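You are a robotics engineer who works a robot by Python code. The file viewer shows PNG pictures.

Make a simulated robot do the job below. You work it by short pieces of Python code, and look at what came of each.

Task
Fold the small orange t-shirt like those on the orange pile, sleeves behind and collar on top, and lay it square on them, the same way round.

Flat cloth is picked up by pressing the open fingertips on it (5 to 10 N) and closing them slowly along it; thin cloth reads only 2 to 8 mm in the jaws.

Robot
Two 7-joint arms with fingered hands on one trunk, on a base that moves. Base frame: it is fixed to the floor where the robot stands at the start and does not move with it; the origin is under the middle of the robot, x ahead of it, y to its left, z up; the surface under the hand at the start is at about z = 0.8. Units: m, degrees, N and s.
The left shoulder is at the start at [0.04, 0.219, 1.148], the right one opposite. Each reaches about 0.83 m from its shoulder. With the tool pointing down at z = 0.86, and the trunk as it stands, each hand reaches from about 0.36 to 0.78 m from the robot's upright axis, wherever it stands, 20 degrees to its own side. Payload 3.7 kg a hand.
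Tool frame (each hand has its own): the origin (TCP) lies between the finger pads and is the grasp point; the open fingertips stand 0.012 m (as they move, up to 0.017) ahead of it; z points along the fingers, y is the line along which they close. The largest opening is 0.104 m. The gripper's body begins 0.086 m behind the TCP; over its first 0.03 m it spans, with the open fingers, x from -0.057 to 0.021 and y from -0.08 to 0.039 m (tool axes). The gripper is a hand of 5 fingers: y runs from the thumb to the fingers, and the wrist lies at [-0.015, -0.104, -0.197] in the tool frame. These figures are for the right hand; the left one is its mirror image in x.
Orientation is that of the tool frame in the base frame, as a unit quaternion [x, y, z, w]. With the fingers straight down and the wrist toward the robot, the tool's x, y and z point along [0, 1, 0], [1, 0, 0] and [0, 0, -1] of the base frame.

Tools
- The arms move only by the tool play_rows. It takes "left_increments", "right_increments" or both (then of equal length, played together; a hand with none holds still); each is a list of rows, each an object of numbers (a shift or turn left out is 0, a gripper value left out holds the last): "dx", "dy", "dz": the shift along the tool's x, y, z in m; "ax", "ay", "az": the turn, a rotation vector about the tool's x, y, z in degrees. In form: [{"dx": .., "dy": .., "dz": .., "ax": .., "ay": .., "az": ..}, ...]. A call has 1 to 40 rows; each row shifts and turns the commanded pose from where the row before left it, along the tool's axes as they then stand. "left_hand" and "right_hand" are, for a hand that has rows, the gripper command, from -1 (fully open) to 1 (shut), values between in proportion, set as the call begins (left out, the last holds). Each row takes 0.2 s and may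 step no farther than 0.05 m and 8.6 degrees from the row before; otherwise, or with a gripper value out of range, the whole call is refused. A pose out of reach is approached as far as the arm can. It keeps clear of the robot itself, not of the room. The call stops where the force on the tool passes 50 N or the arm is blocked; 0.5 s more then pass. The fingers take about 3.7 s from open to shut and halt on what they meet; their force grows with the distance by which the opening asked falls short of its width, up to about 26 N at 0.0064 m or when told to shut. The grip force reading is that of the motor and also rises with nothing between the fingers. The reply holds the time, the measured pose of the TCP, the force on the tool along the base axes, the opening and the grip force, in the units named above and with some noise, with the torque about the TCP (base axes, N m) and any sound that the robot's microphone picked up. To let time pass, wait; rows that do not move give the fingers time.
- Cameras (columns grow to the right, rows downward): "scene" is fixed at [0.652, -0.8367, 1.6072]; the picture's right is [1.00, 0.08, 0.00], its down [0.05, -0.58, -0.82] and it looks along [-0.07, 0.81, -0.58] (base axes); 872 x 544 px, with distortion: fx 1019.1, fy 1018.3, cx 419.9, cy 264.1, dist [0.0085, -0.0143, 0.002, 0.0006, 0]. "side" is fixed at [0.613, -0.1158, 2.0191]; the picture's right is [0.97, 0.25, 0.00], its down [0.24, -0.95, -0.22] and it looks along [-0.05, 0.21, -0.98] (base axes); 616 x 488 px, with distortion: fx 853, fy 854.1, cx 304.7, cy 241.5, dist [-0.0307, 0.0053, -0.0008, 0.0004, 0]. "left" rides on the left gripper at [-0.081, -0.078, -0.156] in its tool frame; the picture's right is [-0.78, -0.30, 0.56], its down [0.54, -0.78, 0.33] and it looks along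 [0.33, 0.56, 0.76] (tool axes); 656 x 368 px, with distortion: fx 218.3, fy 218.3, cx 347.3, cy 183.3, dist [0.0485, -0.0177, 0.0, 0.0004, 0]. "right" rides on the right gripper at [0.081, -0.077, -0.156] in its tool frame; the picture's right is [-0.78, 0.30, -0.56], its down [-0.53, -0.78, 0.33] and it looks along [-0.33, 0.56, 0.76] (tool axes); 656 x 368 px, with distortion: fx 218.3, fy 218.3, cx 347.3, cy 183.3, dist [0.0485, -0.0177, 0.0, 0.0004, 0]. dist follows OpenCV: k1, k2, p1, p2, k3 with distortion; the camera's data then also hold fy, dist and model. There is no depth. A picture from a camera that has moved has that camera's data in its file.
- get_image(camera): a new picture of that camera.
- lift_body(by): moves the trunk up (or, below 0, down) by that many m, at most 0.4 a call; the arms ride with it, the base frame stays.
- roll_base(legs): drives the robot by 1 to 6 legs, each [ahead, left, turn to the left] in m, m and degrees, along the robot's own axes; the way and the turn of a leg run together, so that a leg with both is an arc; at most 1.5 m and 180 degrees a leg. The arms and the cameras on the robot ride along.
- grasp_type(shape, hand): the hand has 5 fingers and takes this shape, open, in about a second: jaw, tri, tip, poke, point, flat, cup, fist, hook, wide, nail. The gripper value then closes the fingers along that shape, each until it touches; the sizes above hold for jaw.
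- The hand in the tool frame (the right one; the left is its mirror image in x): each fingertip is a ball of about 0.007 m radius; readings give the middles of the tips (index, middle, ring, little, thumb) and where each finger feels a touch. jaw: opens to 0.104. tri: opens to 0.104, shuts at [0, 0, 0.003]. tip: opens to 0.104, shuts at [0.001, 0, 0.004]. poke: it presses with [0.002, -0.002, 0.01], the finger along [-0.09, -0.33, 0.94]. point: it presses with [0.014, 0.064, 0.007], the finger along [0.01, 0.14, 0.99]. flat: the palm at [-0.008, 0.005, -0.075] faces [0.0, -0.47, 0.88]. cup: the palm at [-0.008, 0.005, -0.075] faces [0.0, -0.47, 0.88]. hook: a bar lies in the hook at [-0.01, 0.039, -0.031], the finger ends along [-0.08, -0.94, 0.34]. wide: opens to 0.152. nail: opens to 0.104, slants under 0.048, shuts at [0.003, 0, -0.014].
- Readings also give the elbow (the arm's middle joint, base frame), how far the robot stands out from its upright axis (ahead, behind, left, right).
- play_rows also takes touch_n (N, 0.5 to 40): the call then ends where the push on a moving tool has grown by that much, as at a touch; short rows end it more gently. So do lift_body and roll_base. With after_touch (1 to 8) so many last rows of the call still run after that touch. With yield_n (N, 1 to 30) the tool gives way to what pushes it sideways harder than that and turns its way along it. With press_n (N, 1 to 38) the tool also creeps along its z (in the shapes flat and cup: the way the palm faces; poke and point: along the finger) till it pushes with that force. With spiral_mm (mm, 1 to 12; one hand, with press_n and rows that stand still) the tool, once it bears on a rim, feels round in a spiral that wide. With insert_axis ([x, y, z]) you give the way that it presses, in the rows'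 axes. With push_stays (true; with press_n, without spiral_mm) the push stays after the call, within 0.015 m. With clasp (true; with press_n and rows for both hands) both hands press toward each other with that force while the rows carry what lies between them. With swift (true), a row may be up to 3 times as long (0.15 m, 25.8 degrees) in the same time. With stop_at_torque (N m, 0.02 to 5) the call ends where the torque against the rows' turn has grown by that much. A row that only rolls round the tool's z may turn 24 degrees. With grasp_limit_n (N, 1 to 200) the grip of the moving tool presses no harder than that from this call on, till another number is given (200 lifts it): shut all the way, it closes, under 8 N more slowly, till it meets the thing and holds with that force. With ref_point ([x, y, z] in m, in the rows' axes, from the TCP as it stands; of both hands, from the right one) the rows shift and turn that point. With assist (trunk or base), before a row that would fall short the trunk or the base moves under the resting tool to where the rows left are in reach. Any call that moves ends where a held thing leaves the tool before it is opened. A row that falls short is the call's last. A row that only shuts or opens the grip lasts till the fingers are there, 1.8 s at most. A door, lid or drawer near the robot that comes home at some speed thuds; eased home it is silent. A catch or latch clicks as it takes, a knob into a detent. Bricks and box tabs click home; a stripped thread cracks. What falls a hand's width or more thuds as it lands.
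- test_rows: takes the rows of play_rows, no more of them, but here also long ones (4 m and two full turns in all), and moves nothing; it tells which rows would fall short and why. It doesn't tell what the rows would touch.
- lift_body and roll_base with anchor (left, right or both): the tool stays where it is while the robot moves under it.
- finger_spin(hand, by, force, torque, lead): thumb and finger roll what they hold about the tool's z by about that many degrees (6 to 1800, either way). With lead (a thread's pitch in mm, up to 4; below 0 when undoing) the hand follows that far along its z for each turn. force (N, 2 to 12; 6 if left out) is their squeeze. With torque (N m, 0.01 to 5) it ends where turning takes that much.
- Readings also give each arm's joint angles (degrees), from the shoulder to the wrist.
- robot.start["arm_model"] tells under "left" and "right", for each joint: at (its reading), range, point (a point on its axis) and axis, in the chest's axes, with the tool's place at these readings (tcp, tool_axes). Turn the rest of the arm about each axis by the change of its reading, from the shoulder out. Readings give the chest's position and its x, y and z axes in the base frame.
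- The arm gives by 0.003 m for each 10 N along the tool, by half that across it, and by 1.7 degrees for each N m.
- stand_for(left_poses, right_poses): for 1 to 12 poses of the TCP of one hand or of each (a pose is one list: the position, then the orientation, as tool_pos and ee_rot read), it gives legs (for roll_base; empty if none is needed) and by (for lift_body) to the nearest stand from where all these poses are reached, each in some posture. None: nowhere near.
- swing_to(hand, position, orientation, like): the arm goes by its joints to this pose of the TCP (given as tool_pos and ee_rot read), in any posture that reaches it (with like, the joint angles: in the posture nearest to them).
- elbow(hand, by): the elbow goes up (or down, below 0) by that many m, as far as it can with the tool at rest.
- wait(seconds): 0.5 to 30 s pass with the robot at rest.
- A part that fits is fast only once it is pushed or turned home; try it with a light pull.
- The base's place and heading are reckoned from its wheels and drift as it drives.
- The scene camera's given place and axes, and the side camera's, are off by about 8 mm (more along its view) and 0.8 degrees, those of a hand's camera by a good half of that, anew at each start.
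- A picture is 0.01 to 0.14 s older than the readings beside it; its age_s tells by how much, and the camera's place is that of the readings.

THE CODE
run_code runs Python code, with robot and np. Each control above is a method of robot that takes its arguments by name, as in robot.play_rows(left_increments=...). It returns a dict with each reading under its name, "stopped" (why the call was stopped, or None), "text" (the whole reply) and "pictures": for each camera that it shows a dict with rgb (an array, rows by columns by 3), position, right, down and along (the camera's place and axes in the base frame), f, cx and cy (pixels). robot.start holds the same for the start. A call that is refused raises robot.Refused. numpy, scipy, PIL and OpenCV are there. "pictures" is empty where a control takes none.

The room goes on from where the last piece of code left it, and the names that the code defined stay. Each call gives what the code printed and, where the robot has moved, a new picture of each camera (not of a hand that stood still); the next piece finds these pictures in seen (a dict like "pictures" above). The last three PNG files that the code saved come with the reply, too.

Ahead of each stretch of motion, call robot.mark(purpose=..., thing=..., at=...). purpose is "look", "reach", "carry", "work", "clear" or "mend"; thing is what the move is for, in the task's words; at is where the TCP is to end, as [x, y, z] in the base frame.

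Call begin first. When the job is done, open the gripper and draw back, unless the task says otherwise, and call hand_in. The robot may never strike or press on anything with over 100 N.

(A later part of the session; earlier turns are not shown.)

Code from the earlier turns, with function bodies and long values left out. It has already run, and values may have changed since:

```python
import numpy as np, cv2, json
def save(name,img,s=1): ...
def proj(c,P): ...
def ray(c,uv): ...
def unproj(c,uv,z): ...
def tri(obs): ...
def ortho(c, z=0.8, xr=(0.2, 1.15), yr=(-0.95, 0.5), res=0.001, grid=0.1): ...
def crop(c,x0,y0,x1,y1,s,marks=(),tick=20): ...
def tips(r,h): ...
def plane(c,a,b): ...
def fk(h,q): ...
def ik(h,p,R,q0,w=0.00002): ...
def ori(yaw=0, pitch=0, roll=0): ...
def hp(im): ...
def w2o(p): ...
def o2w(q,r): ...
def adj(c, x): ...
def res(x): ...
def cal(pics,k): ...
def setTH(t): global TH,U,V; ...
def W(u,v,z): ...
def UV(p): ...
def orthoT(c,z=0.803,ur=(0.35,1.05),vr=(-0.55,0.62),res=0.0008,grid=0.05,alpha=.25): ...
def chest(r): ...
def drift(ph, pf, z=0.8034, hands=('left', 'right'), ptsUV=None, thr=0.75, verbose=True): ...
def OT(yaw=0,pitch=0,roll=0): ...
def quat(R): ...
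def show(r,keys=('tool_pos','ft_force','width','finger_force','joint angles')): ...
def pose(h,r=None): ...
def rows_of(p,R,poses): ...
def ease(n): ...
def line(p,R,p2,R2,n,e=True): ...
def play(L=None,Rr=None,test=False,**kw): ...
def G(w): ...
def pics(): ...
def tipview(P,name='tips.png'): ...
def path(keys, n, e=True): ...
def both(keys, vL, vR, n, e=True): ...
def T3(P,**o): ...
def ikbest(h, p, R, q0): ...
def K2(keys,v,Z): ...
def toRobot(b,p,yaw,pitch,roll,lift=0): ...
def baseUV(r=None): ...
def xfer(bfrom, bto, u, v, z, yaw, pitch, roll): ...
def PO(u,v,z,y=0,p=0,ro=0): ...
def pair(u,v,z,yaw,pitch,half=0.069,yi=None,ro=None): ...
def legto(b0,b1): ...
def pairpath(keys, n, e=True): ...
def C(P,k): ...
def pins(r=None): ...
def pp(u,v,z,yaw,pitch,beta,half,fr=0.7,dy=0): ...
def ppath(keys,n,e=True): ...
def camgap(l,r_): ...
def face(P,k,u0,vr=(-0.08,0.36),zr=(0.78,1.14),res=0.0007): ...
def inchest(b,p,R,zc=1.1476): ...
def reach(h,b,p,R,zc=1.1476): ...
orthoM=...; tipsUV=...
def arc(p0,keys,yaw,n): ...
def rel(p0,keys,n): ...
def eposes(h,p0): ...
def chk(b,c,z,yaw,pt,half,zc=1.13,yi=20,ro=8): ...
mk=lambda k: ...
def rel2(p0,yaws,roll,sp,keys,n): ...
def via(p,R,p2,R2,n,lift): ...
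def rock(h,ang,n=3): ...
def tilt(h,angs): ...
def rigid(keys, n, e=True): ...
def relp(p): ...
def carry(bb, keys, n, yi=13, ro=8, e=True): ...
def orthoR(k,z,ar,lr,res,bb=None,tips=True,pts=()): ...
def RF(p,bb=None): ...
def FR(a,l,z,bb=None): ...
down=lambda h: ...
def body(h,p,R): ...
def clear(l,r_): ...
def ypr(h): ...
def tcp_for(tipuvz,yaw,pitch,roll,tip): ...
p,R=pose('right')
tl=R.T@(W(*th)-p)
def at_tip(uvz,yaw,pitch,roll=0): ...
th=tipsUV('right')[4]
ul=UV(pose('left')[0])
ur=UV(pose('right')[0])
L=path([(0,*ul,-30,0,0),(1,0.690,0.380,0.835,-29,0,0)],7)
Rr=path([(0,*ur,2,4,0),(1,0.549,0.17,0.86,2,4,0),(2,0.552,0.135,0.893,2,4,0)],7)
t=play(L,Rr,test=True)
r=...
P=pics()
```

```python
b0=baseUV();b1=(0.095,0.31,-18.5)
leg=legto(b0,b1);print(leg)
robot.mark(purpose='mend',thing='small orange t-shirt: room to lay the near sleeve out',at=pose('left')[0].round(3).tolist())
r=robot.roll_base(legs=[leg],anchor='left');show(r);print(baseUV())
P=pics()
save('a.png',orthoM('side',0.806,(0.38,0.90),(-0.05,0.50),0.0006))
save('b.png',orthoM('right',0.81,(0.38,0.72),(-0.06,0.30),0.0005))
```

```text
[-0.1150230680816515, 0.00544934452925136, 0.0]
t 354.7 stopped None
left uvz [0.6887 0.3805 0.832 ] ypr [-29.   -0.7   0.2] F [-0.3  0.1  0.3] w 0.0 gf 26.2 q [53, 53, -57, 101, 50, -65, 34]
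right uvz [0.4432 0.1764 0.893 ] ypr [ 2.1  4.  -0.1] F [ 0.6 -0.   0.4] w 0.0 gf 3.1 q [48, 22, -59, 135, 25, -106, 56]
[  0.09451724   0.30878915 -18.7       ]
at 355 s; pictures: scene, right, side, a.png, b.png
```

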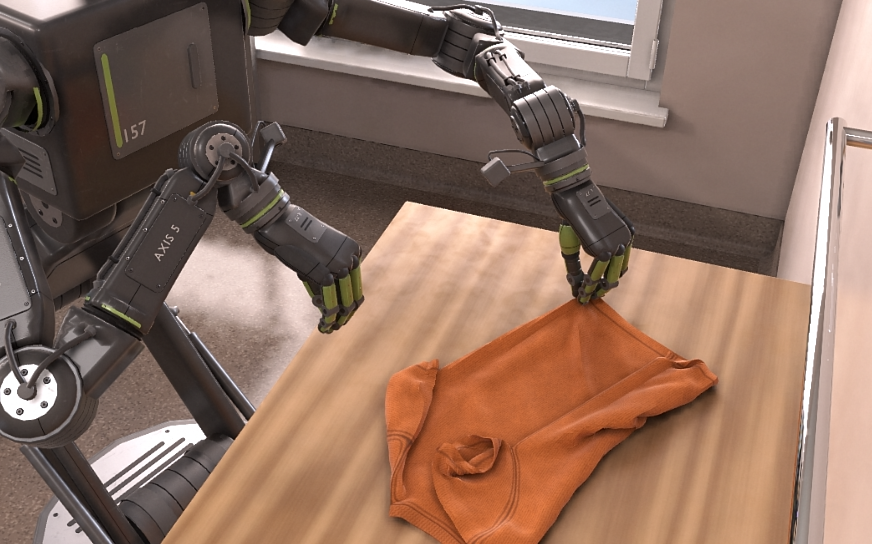

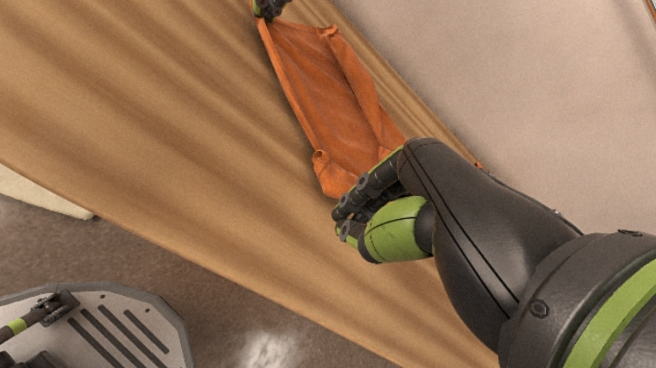

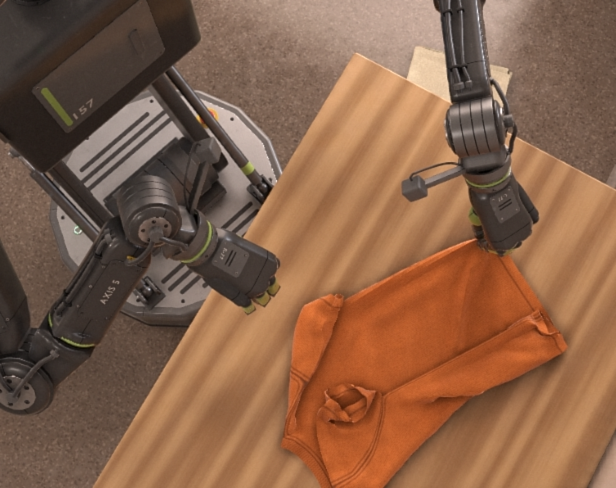

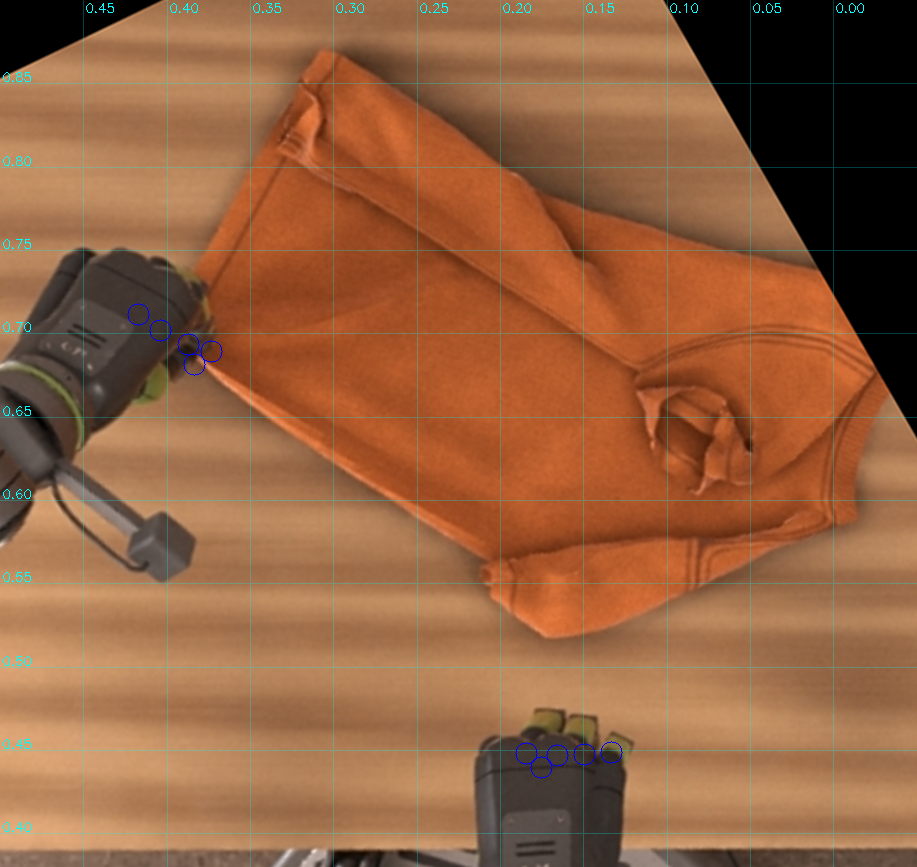

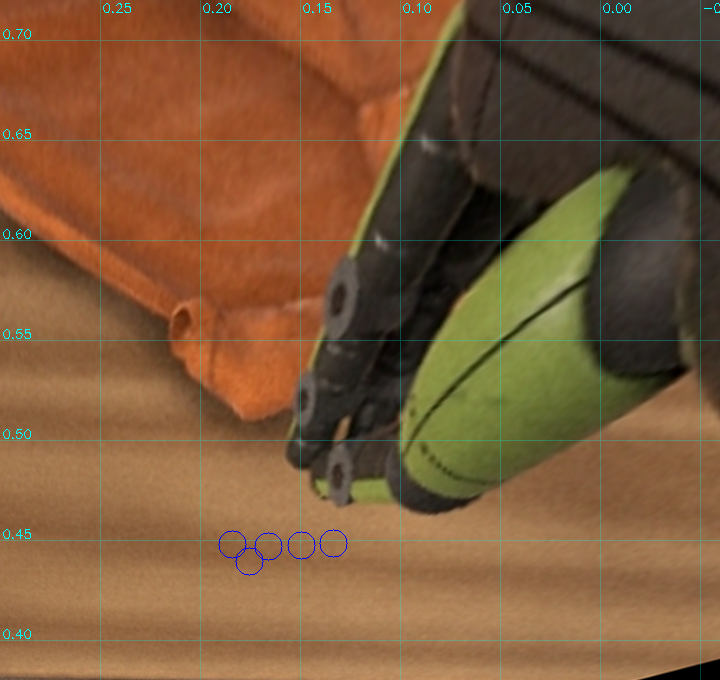

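```python
p,R=pose('right');u,v,z=UV(p);y,pt,ro=ypr('right')
tip=np.array([-0.003,0.047,0.004]);d=np.array([-0.96,-0.28]);a=np.array([0.590,0.168])
k=lambda s,zz,pt_=-10:tcp_for((*(a+s*d),zz),16,pt_,0,tip)
robot.mark(purpose='mend',thing='small orange t-shirt: sweep the near sleeve flat',at=W(*k(0.13,0.818)).round(3).tolist())
R1=path([(0,u,v,z,y,pt,ro),(1.5,*k(0.02,0.865),14,-7,0),(2.2,*k(-0.002,0.842),16,-10,0),(2.9,*k(0,0.817),16,-10,0)],11)
R2=path([(0,*k(0,0.817),16,-10,0),(1,*k(0.03,0.8165),16,-10,0),(4,*k(0.125,0.816,-6),16,-6,0)],10)
t=play(Rr=R1+R2,test=True)
if 'every row is in reach' in t['text']:
    r=play(Rr=R1,right_hand=G(0.08));print(tipsUV('right').round(4))
P=pics()
save('b.png',crop(P['right'],220,80,460,320,4))
```

```text
every row is in reach
right fingertips at the last pose, as now bent (base frame): [[0.447, 0.011, 0.82], [0.445, -0.007, 0.82], [0.445, -0.023, 0.824], [0.449, -0.039, 0.836], [0.438, 0.003, 0.823]]
t 357.4 stopped None
left uvz [0.6889 0.3796 0.832 ] ypr [-29.   -0.5   0.2] F [-0.4 -0.1  0.3] w 0.0 gf 26.9 q [53, 53, -57, 102, 50, -65, 34]
right uvz [0.5463 0.1571 0.8291] ypr [15.7 -9.8 -0.1] F [ 0.7 -0.1  0.8] w 0.0786 gf 0.1 q [53, 17, -57, 99, 42, -88, 28]
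[[0.5882 0.1755 0.8178]
 [0.5934 0.1592 0.8169]
 [0.5984 0.1421 0.8201]
 [0.6072 0.1302 0.8358]
 [0.4992 0.1444 0.8343]]
at 357 s; pictures: scene, right, side, b.png
```

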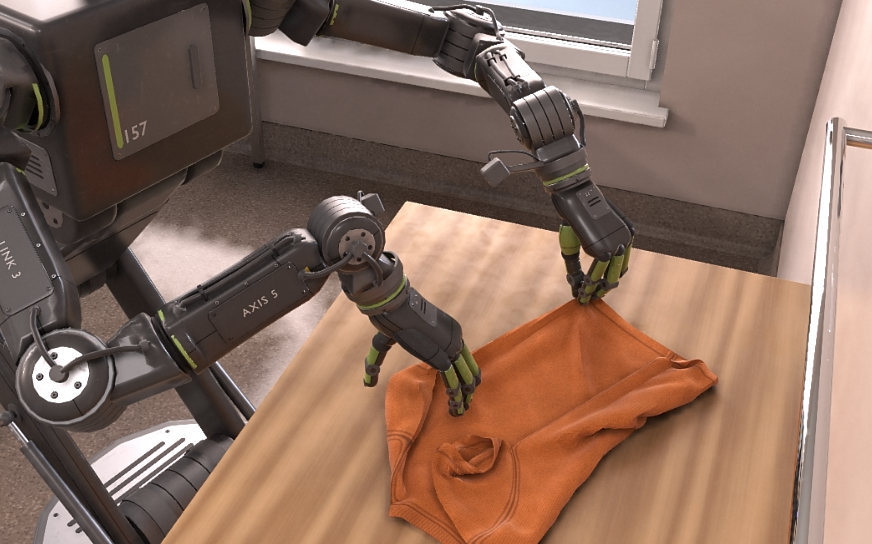

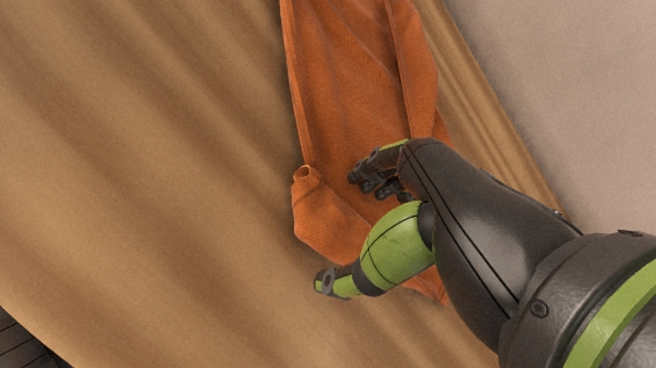

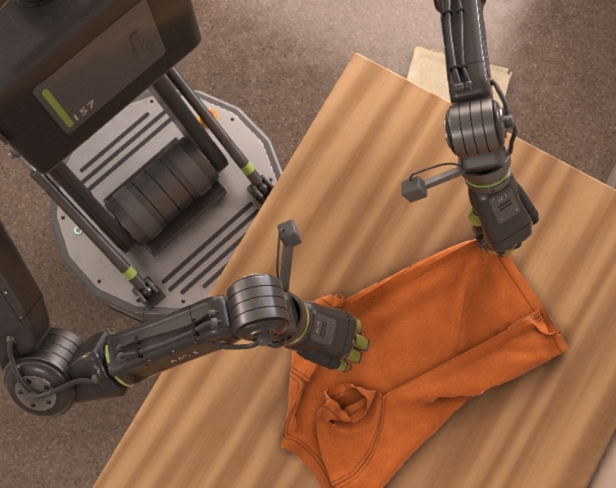

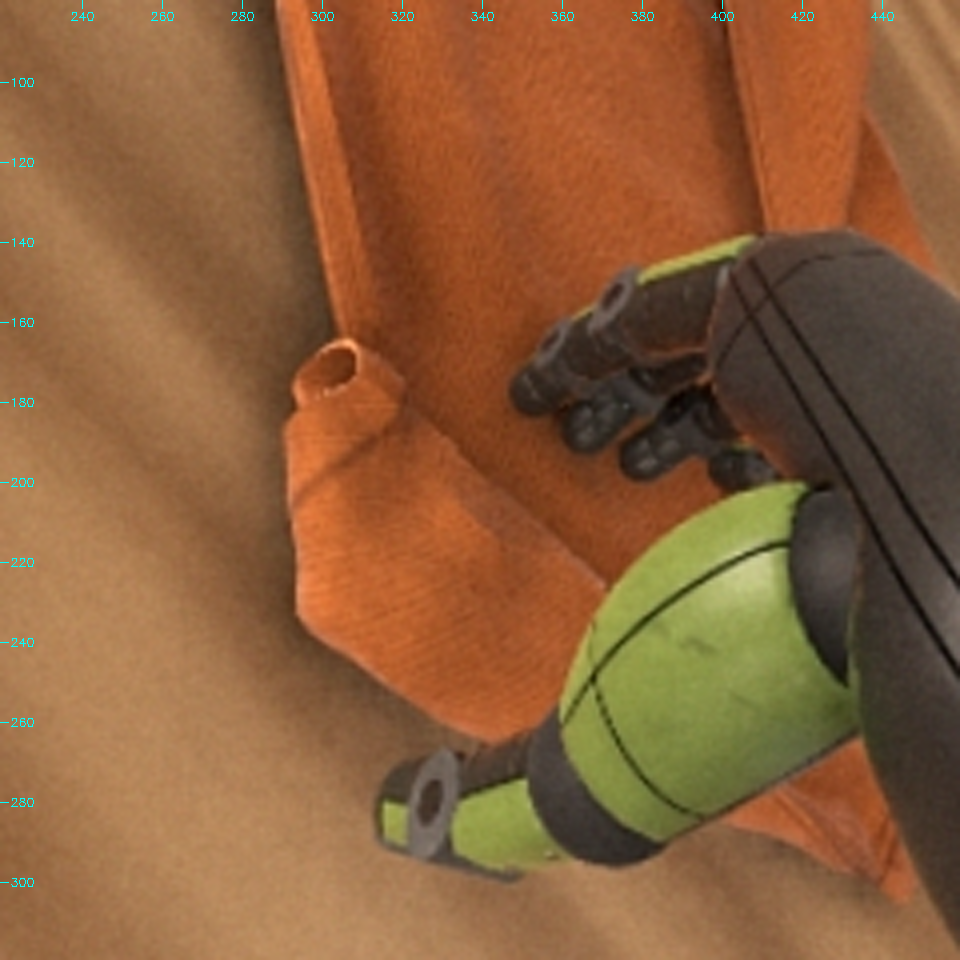

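```python
r=play(Rr=R2)
P=pics()
save('a.png',orthoM('side',0.806,(0.38,0.90),(-0.05,0.50),0.0007))
save('b.png',crop(P['right'],220,80,460,320,4))
```

```text
t 359.7 stopped None
left uvz [0.6886 0.3792 0.8323] ypr [-29.   -0.5   0.2] F [-0.6 -0.1  0.5] w 0.0 gf 26.2 q [53, 53, -57, 102, 50, -65, 34]
right uvz [0.4239 0.1228 0.8248] ypr [16.2 -6.1  0.3] F [ 0.7 -0.2  0.6] w 0.0786 gf 0.0 q [41, 36, -55, 130, 40, -88, 37]
at 360 s; pictures: scene, right, side, a.png, b.png
```

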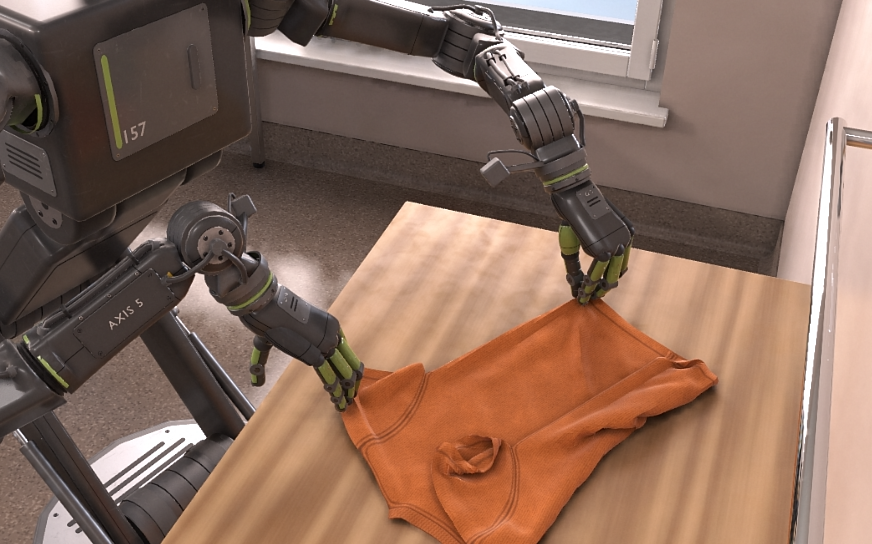

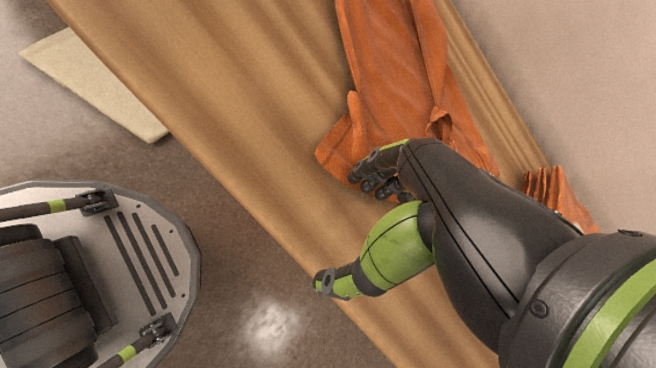

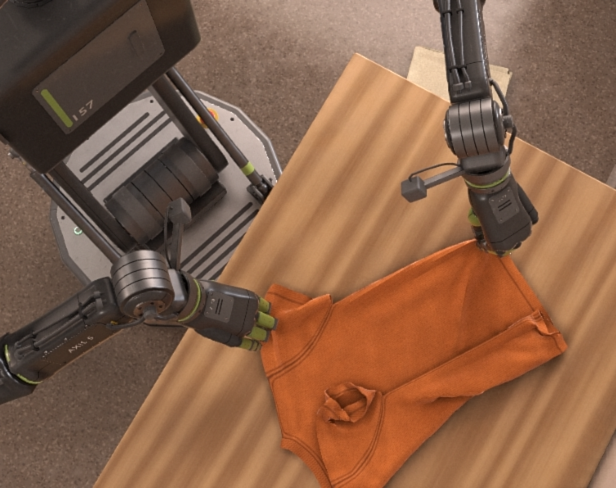

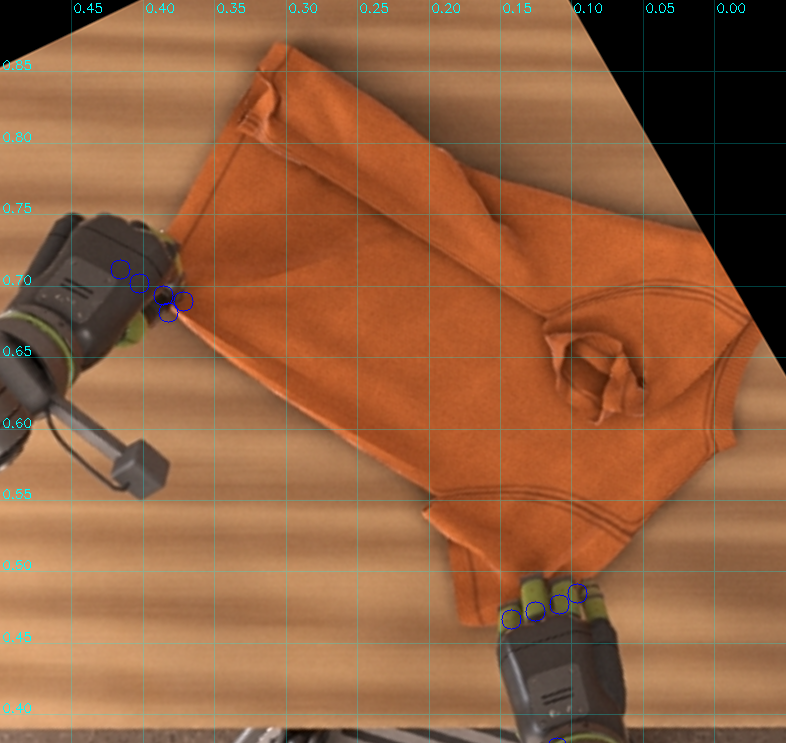

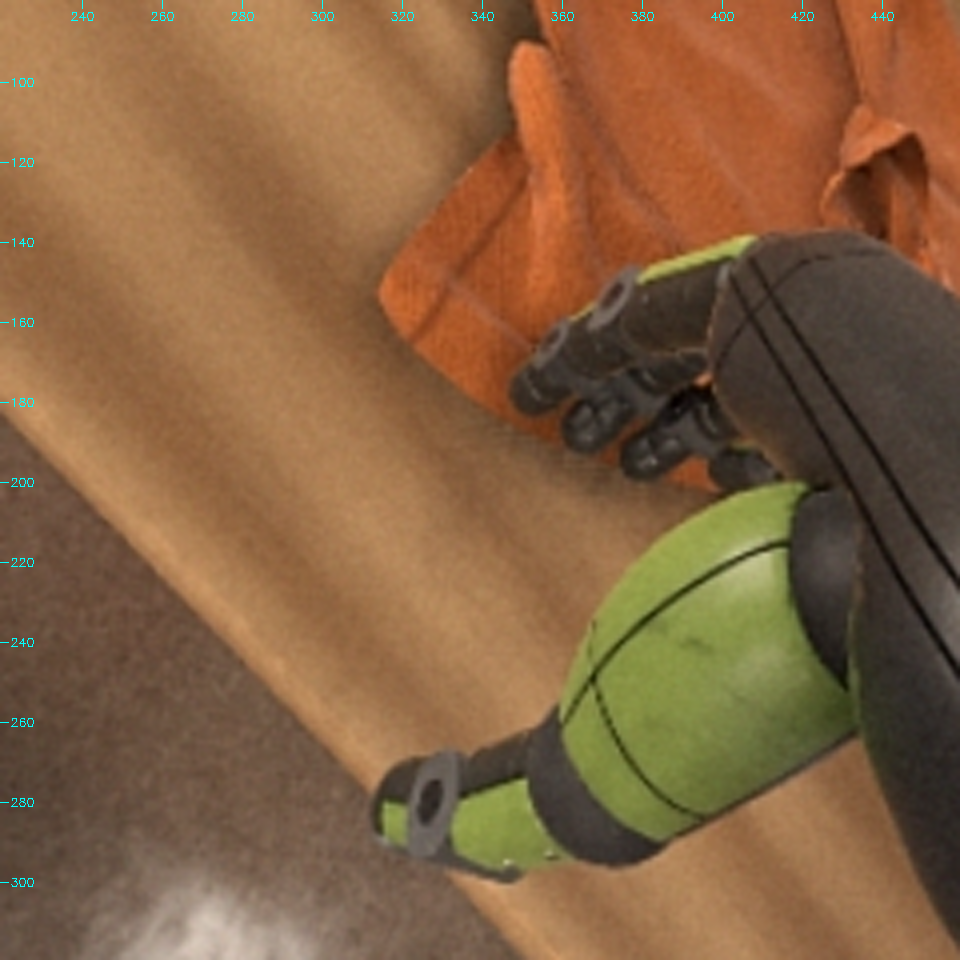

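```python
p,R=pose('right');u,v,z=UV(p);y,pt,ro=ypr('right')
robot.mark(purpose='reach',thing='small orange t-shirt: near cuff tip',at=W(0.473,0.159,0.816).round(3).tolist())
Rr=path([(0,u,v,z,y,pt,ro),(1,u+0.008,v+0.008,z+0.02,12,-4,0),(2,0.462,0.152,0.846,2,0,0),(2.8,0.472,0.159,0.836,-3,0,0)],10)
r=play(Rr=Rr,right_hand=G(0.025))
P=pics()
save('a.png',np.hstack([orthoM('right',0.804,(0.41,0.57),(0.08,0.24),0.00025),orthoM('side',0.804,(0.41,0.57),(0.08,0.24),0.00025)]))
```

```text
t 362.1 stopped None
left uvz [0.6889 0.3796 0.832 ] ypr [-29.   -0.7   0.2] F [-0.2  0.1  0.4] w 0.0 gf 26.2 q [53, 53, -57, 102, 50, -65, 34]
right uvz [0.4727 0.1593 0.8363] ypr [-2.8 -0.1 -0.1] F [ 0.6 -0.3  0.8] w 0.025 gf 0.0 q [42, 22, -60, 124, 21, -99, 54]
at 362 s; pictures: scene, right, side, a.png
```

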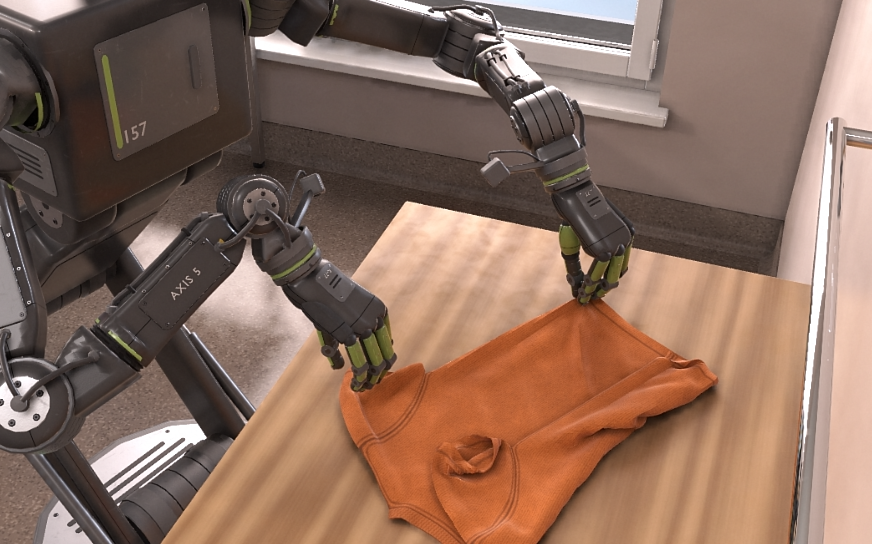

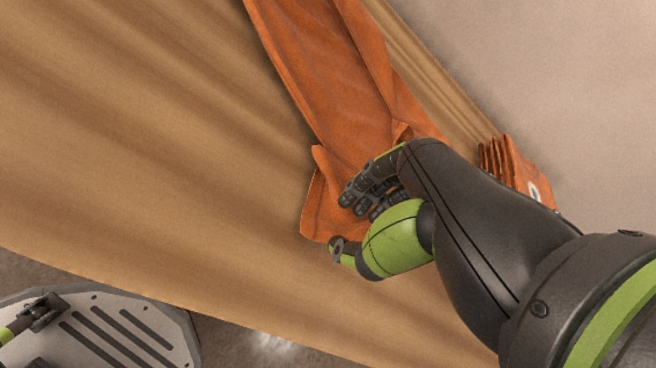

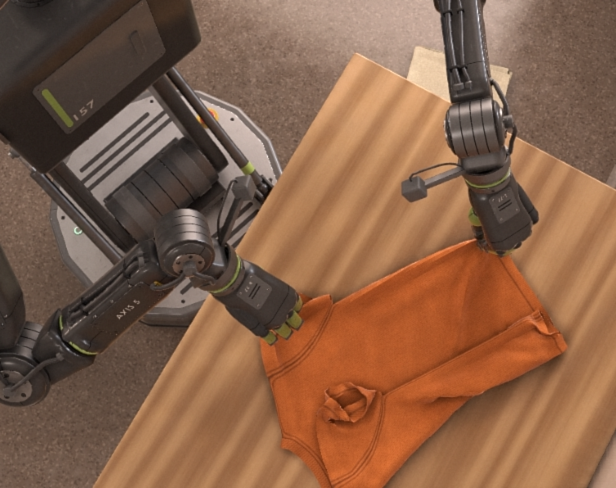

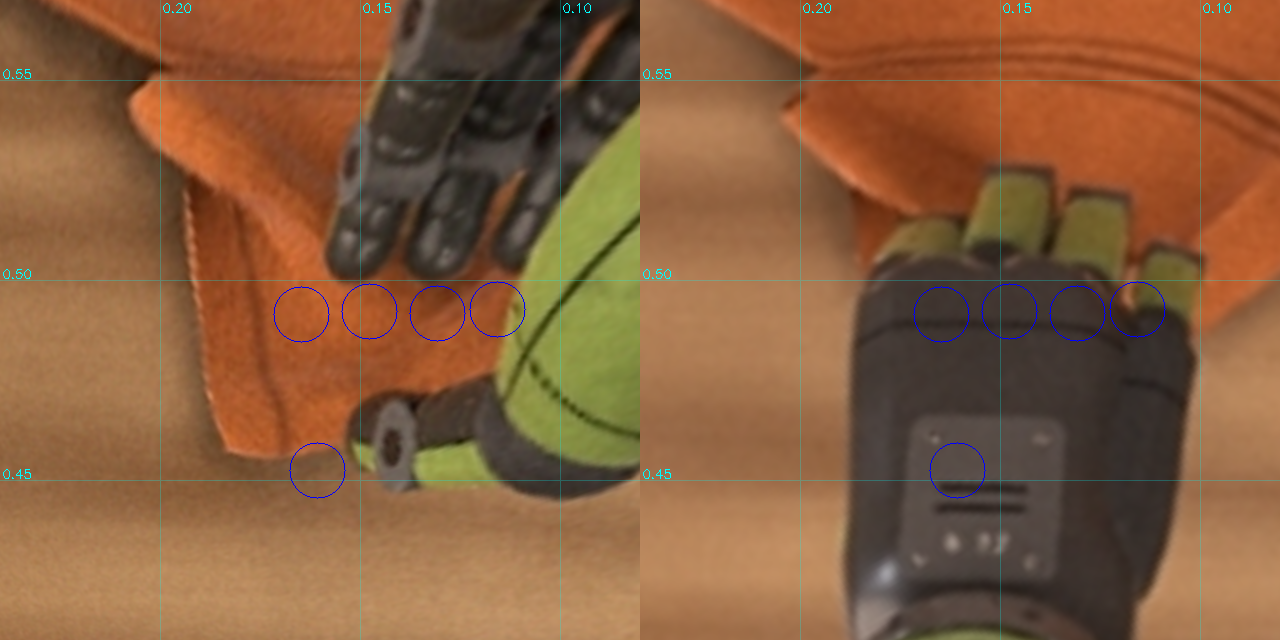

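```python
p,R=pose('right')
r=play(Rr=line(p,R,W(0.4685,0.162,0.823),OT(-3,0,0),2))
r=robot.play_rows(right_increments=[{}]*5,press_n=7);show(r)
r=robot.play_rows(right_increments=[{}]*7,press_n=7,right_hand=1);show(r)
P=pics();tipview(P)
save('a.png',orthoM('side',0.806,(0.38,0.90),(-0.05,0.50),0.0007))
```

```text
t 362.9 stopped None
left uvz [0.6889 0.3796 0.832 ] ypr [-29.   -0.7   0.2] F [-0.4  0.1  0.4] w 0.0 gf 26.0 q [53, 53, -57, 102, 50, -65, 34]
right uvz [0.4681 0.1618 0.823 ] ypr [-3.2 -0.2 -0.1] F [ 0.6 -0.3  0.7] w 0.025 gf 0.0 q [41, 23, -61, 124, 19, -98, 55]
t 364.2 stopped None
left uvz [0.6886 0.3797 0.8321] ypr [-29.   -0.5   0.2] F [-0.4  0.1  0.4] w 0.0 gf 25.6 q [53, 53, -57, 102, 50, -65, 34]
right uvz [0.469  0.1619 0.814 ] ypr [-3.3  0.3 -0.1] F [ 1.  -0.2  7.5] w 0.0254 gf 0.1 q [40, 23, -62, 124, 18, -96, 55]
t 367.2 stopped None
left uvz [0.6886 0.3794 0.8322] ypr [-29.   -0.5   0.2] F [-0.4  0.1  0.3] w 0.0 gf 26.1 q [53, 53, -57, 102, 50, -65, 34]
right uvz [0.4691 0.1619 0.8141] ypr [-3.2  0.2 -0.1] F [ 0.5 -0.1  8.7] w 0.0 gf 25.6 q [40, 23, -61, 124, 18, -96, 55]
at 367 s; pictures: scene, right, side, tips.png, a.png
```

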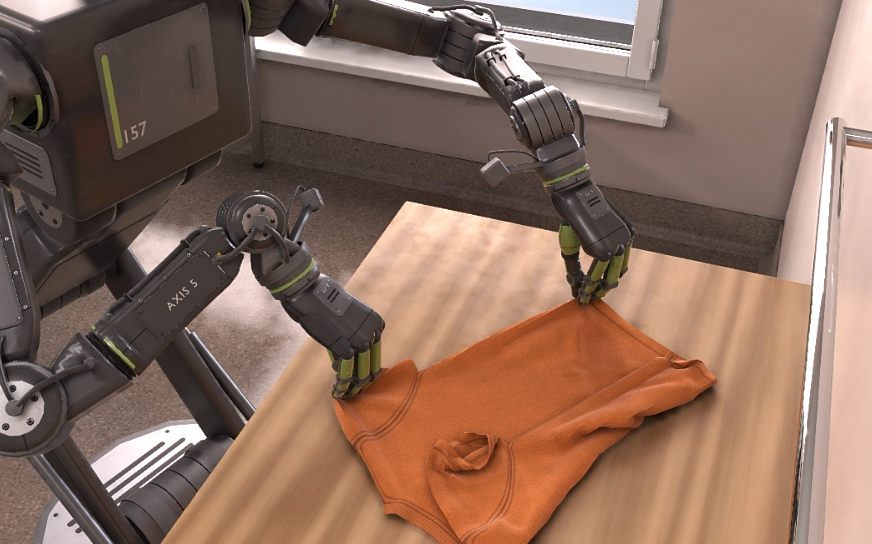

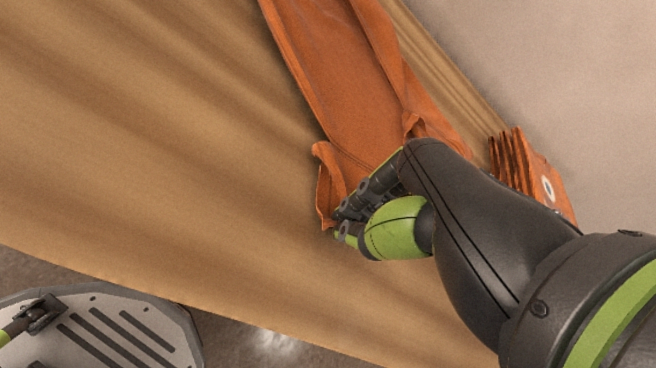

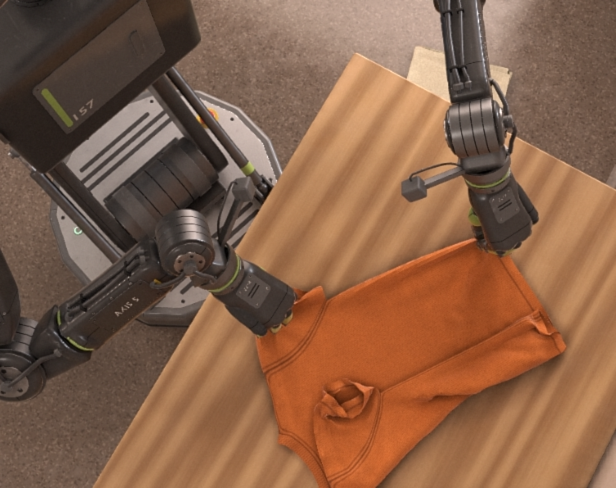

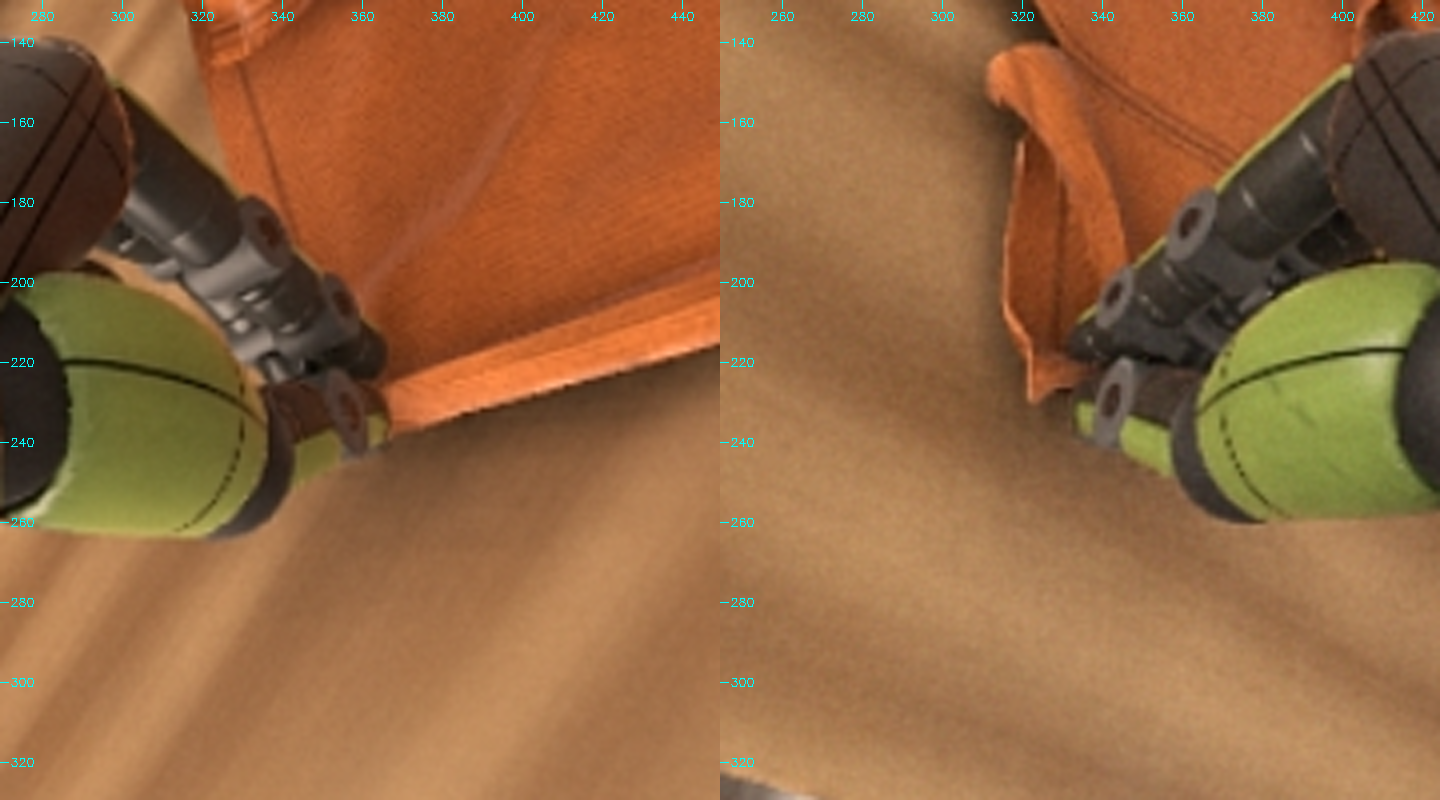

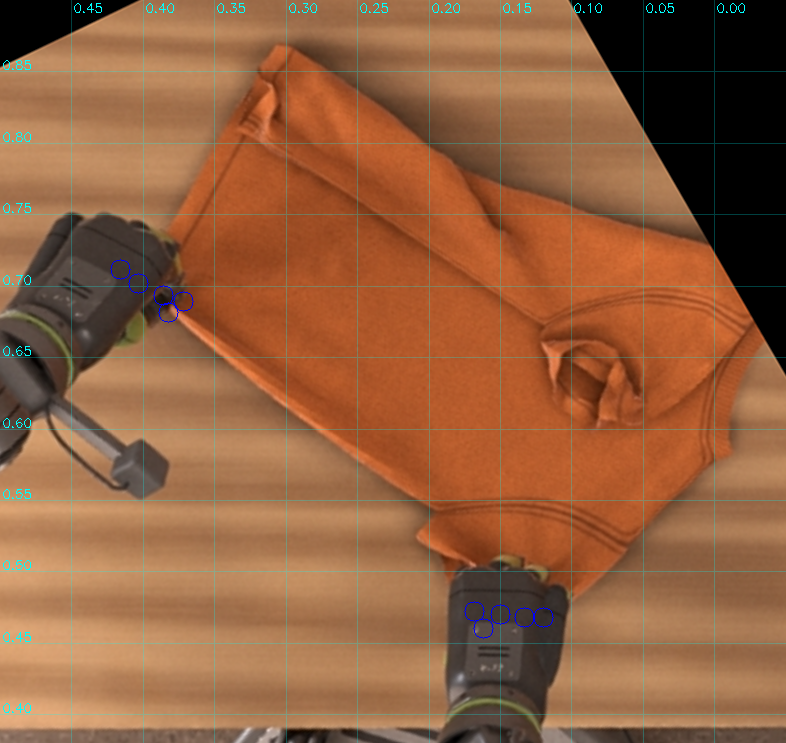

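```python
ul=UV(pose('left')[0]);ur=UV(pose('right')[0]);yl=ypr('left');yr=ypr('right')
robot.mark(purpose='work',thing='small orange t-shirt: straighten the body',at=W(0.62,0.452,0.828).round(3).tolist())
L=path([(0,*ul,*yl),(1,0.618,0.452,0.826,-20,0,0)],10)
Rr=path([(0,*ur,*yr),(0.3,0.462,0.164,0.833,-4,2,0),(1,0.437,0.180,0.858,-6,5,0)],10)
print([round(np.linalg.norm(a[0]-b[0]),3) for a,b in zip(L,Rr)])
t=play(L,Rr,test=True)
if 'every row is in reach' in t['text']:
    r=play(L,Rr)
P=pics()
save('a.png',orthoM('side',0.806,(0.38,0.90),(-0.05,0.55),0.0006))
```

```text
[np.float64(0.31), np.float64(0.311), np.float64(0.313), np.float64(0.315), np.float64(0.318), np.float64(0.32), np.float64(0.323), np.float64(0.325), np.float64(0.327), np.float64(0.328)]
every row is in reach
left fingertips at the last pose, as now bent (base frame): [[0.716, 0.264, 0.821], [0.722, 0.277, 0.822], [0.732, 0.293, 0.825], [0.743, 0.305, 0.838], [0.709, 0.275, 0.822]]
right fingertips at the last pose, as now bent (base frame): [[0.473, 0.061, 0.851], [0.466, 0.045, 0.851], [0.458, 0.031, 0.855], [0.452, 0.018, 0.867], [0.46, 0.059, 0.85]]
t 370.1 stopped None
left uvz [0.6181 0.4521 0.8261] ypr [-20.2  -0.3   0. ] F [-0.1 -0.3  0.7] w 0.0 gf 26.2 q [41, 71, -54, 121, 44, -63, 51]
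right uvz [0.4358 0.18   0.8544] ypr [-5.6  4.9  0. ] F [1.  0.3 0.5] w 0.0 gf 26.1 q [40, 20, -64, 134, 12, -107, 60]
at 370 s; pictures: scene, right, left, side, a.png
```

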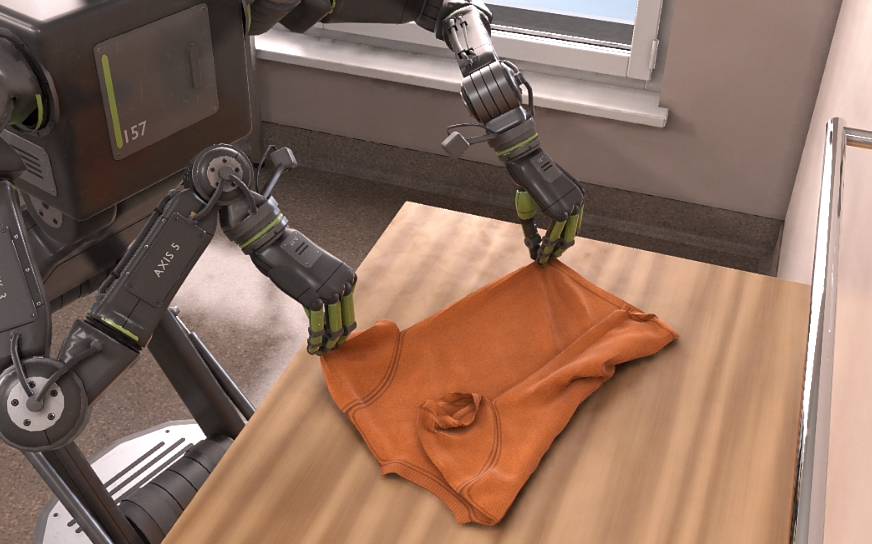

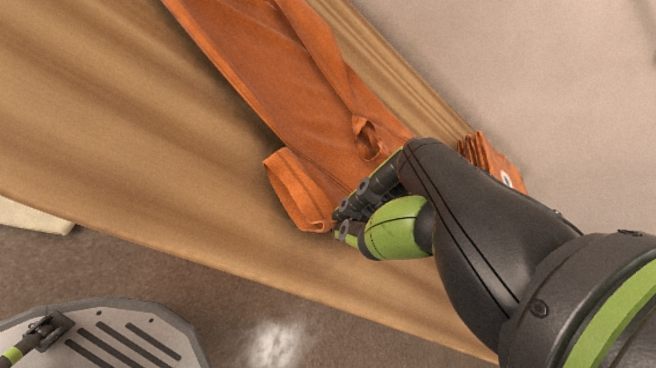

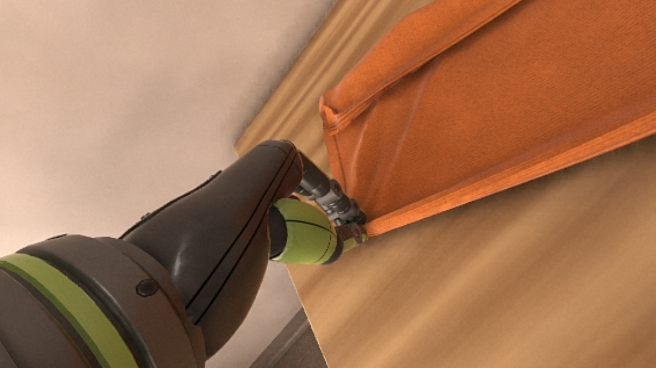

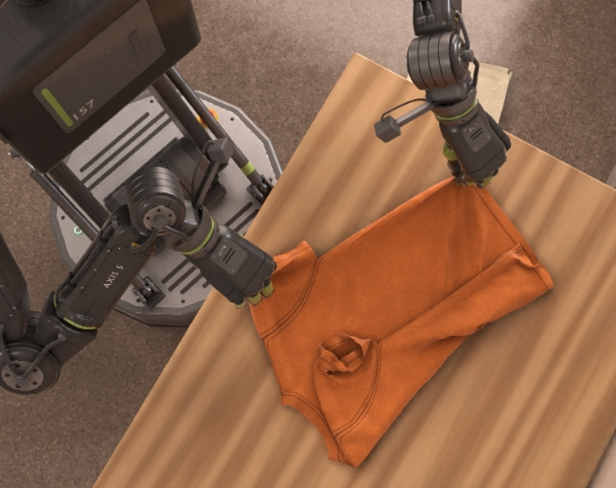

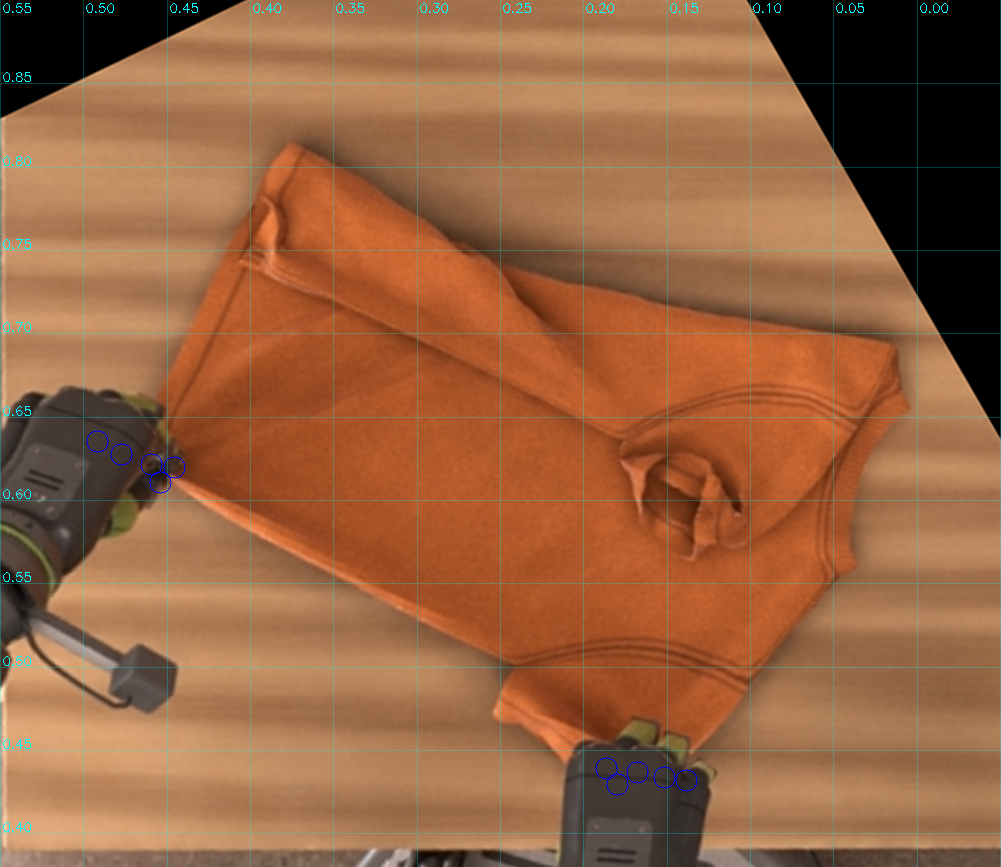

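```python
ul=UV(pose('left')[0]);yl=ypr('left')
robot.mark(purpose='mend',thing='small orange t-shirt: widen the far fold',at=W(0.66,0.205,0.818).round(3).tolist())
r=play(L=path([(0,*ul,*yl),(1,ul[0]-0.002,ul[1]+0.001,0.817,-20,0,0),(2,ul[0]-0.002,ul[1]+0.001,0.817,-20,0,0)],5),left_hand=G(0.026))
ul=UV(pose('left')[0])
tipL=np.array([0.003,0.02,0.004]);a=np.array([0.678,0.200]);d=np.array([0.948,-0.319])
k=lambda s,zz:tcp_for((*(a+s*d),zz),-22,-8,0,tipL)
L=path([(0,*ul,-20,0,0),(0.8,ul[0],ul[1]-0.003,0.85,-20,0,0),(2.4,0.645,0.27,0.865,-22,-6,0),(3.2,*k(0,0.836),-22,-8,0),(3.7,*k(0,0.820),-22,-8,0)],14)
print([round(clear(x,pose('right')),3) for x in L])
t=play(L=L,test=True)
if 'every row is in reach' in t['text']:
    r=play(L=L);print(tipsUV('left').round(4))
P=pics()
save('a.png',np.hstack([orthoM('left',0.808,(0.52,0.84),(0.05,0.37),0.0005),orthoM('scene',0.808,(0.52,0.84),(0.05,0.37),0.0005)]))
```

```text
t 371.5 stopped None
left uvz [0.6163 0.454  0.8169] ypr [-19.8   0.1   0.1] F [0. 0. 0.] w 0.0262 gf 0.0 q [40, 71, -54, 121, 42, -62, 52]
right uvz [0.4359 0.1799 0.8544] ypr [-5.6  4.9  0. ] F [ 0.7 -0.2  0.6] w 0.0 gf 26.1 q [40, 20, -63, 134, 12, -107, 60]
[np.float64(0.16), np.float64(0.159), np.float64(0.158), np.float64(0.156), np.float64(0.148), np.float64(0.139), np.float64(0.126), np.float64(0.108), np.float64(0.103), np.float64(0.101), np.float64(0.101), np.float64(0.097), np.float64(0.094), np.float64(0.091)]
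every row is in reach
left fingertips at the last pose, as now bent (base frame): [[0.701, 0.004, 0.821], [0.711, 0.017, 0.821], [0.722, 0.029, 0.824], [0.734, 0.04, 0.836], [0.672, 0.033, 0.827]]
t 374.6 stopped None
left uvz [0.6585 0.2031 0.8272] ypr [-22.1  -8.    0.1] F [-0.5  0.1  0.1] w 0.0264 gf 0.0 q [61, 22, -63, 86, 39, -83, 50]
right uvz [0.4359 0.1793 0.8543] ypr [-5.6  4.9  0. ] F [ 0.6 -0.3  0.6] w 0.0 gf 25.8 q [40, 20, -64, 134, 11, -107, 60]
[[0.6745 0.1908 0.8199]
 [0.6799 0.206  0.8208]
 [0.6876 0.22   0.8251]
 [0.6966 0.2341 0.8369]
 [0.6385 0.2113 0.827 ]]
at 375 s; pictures: scene, left, side, a.png
```

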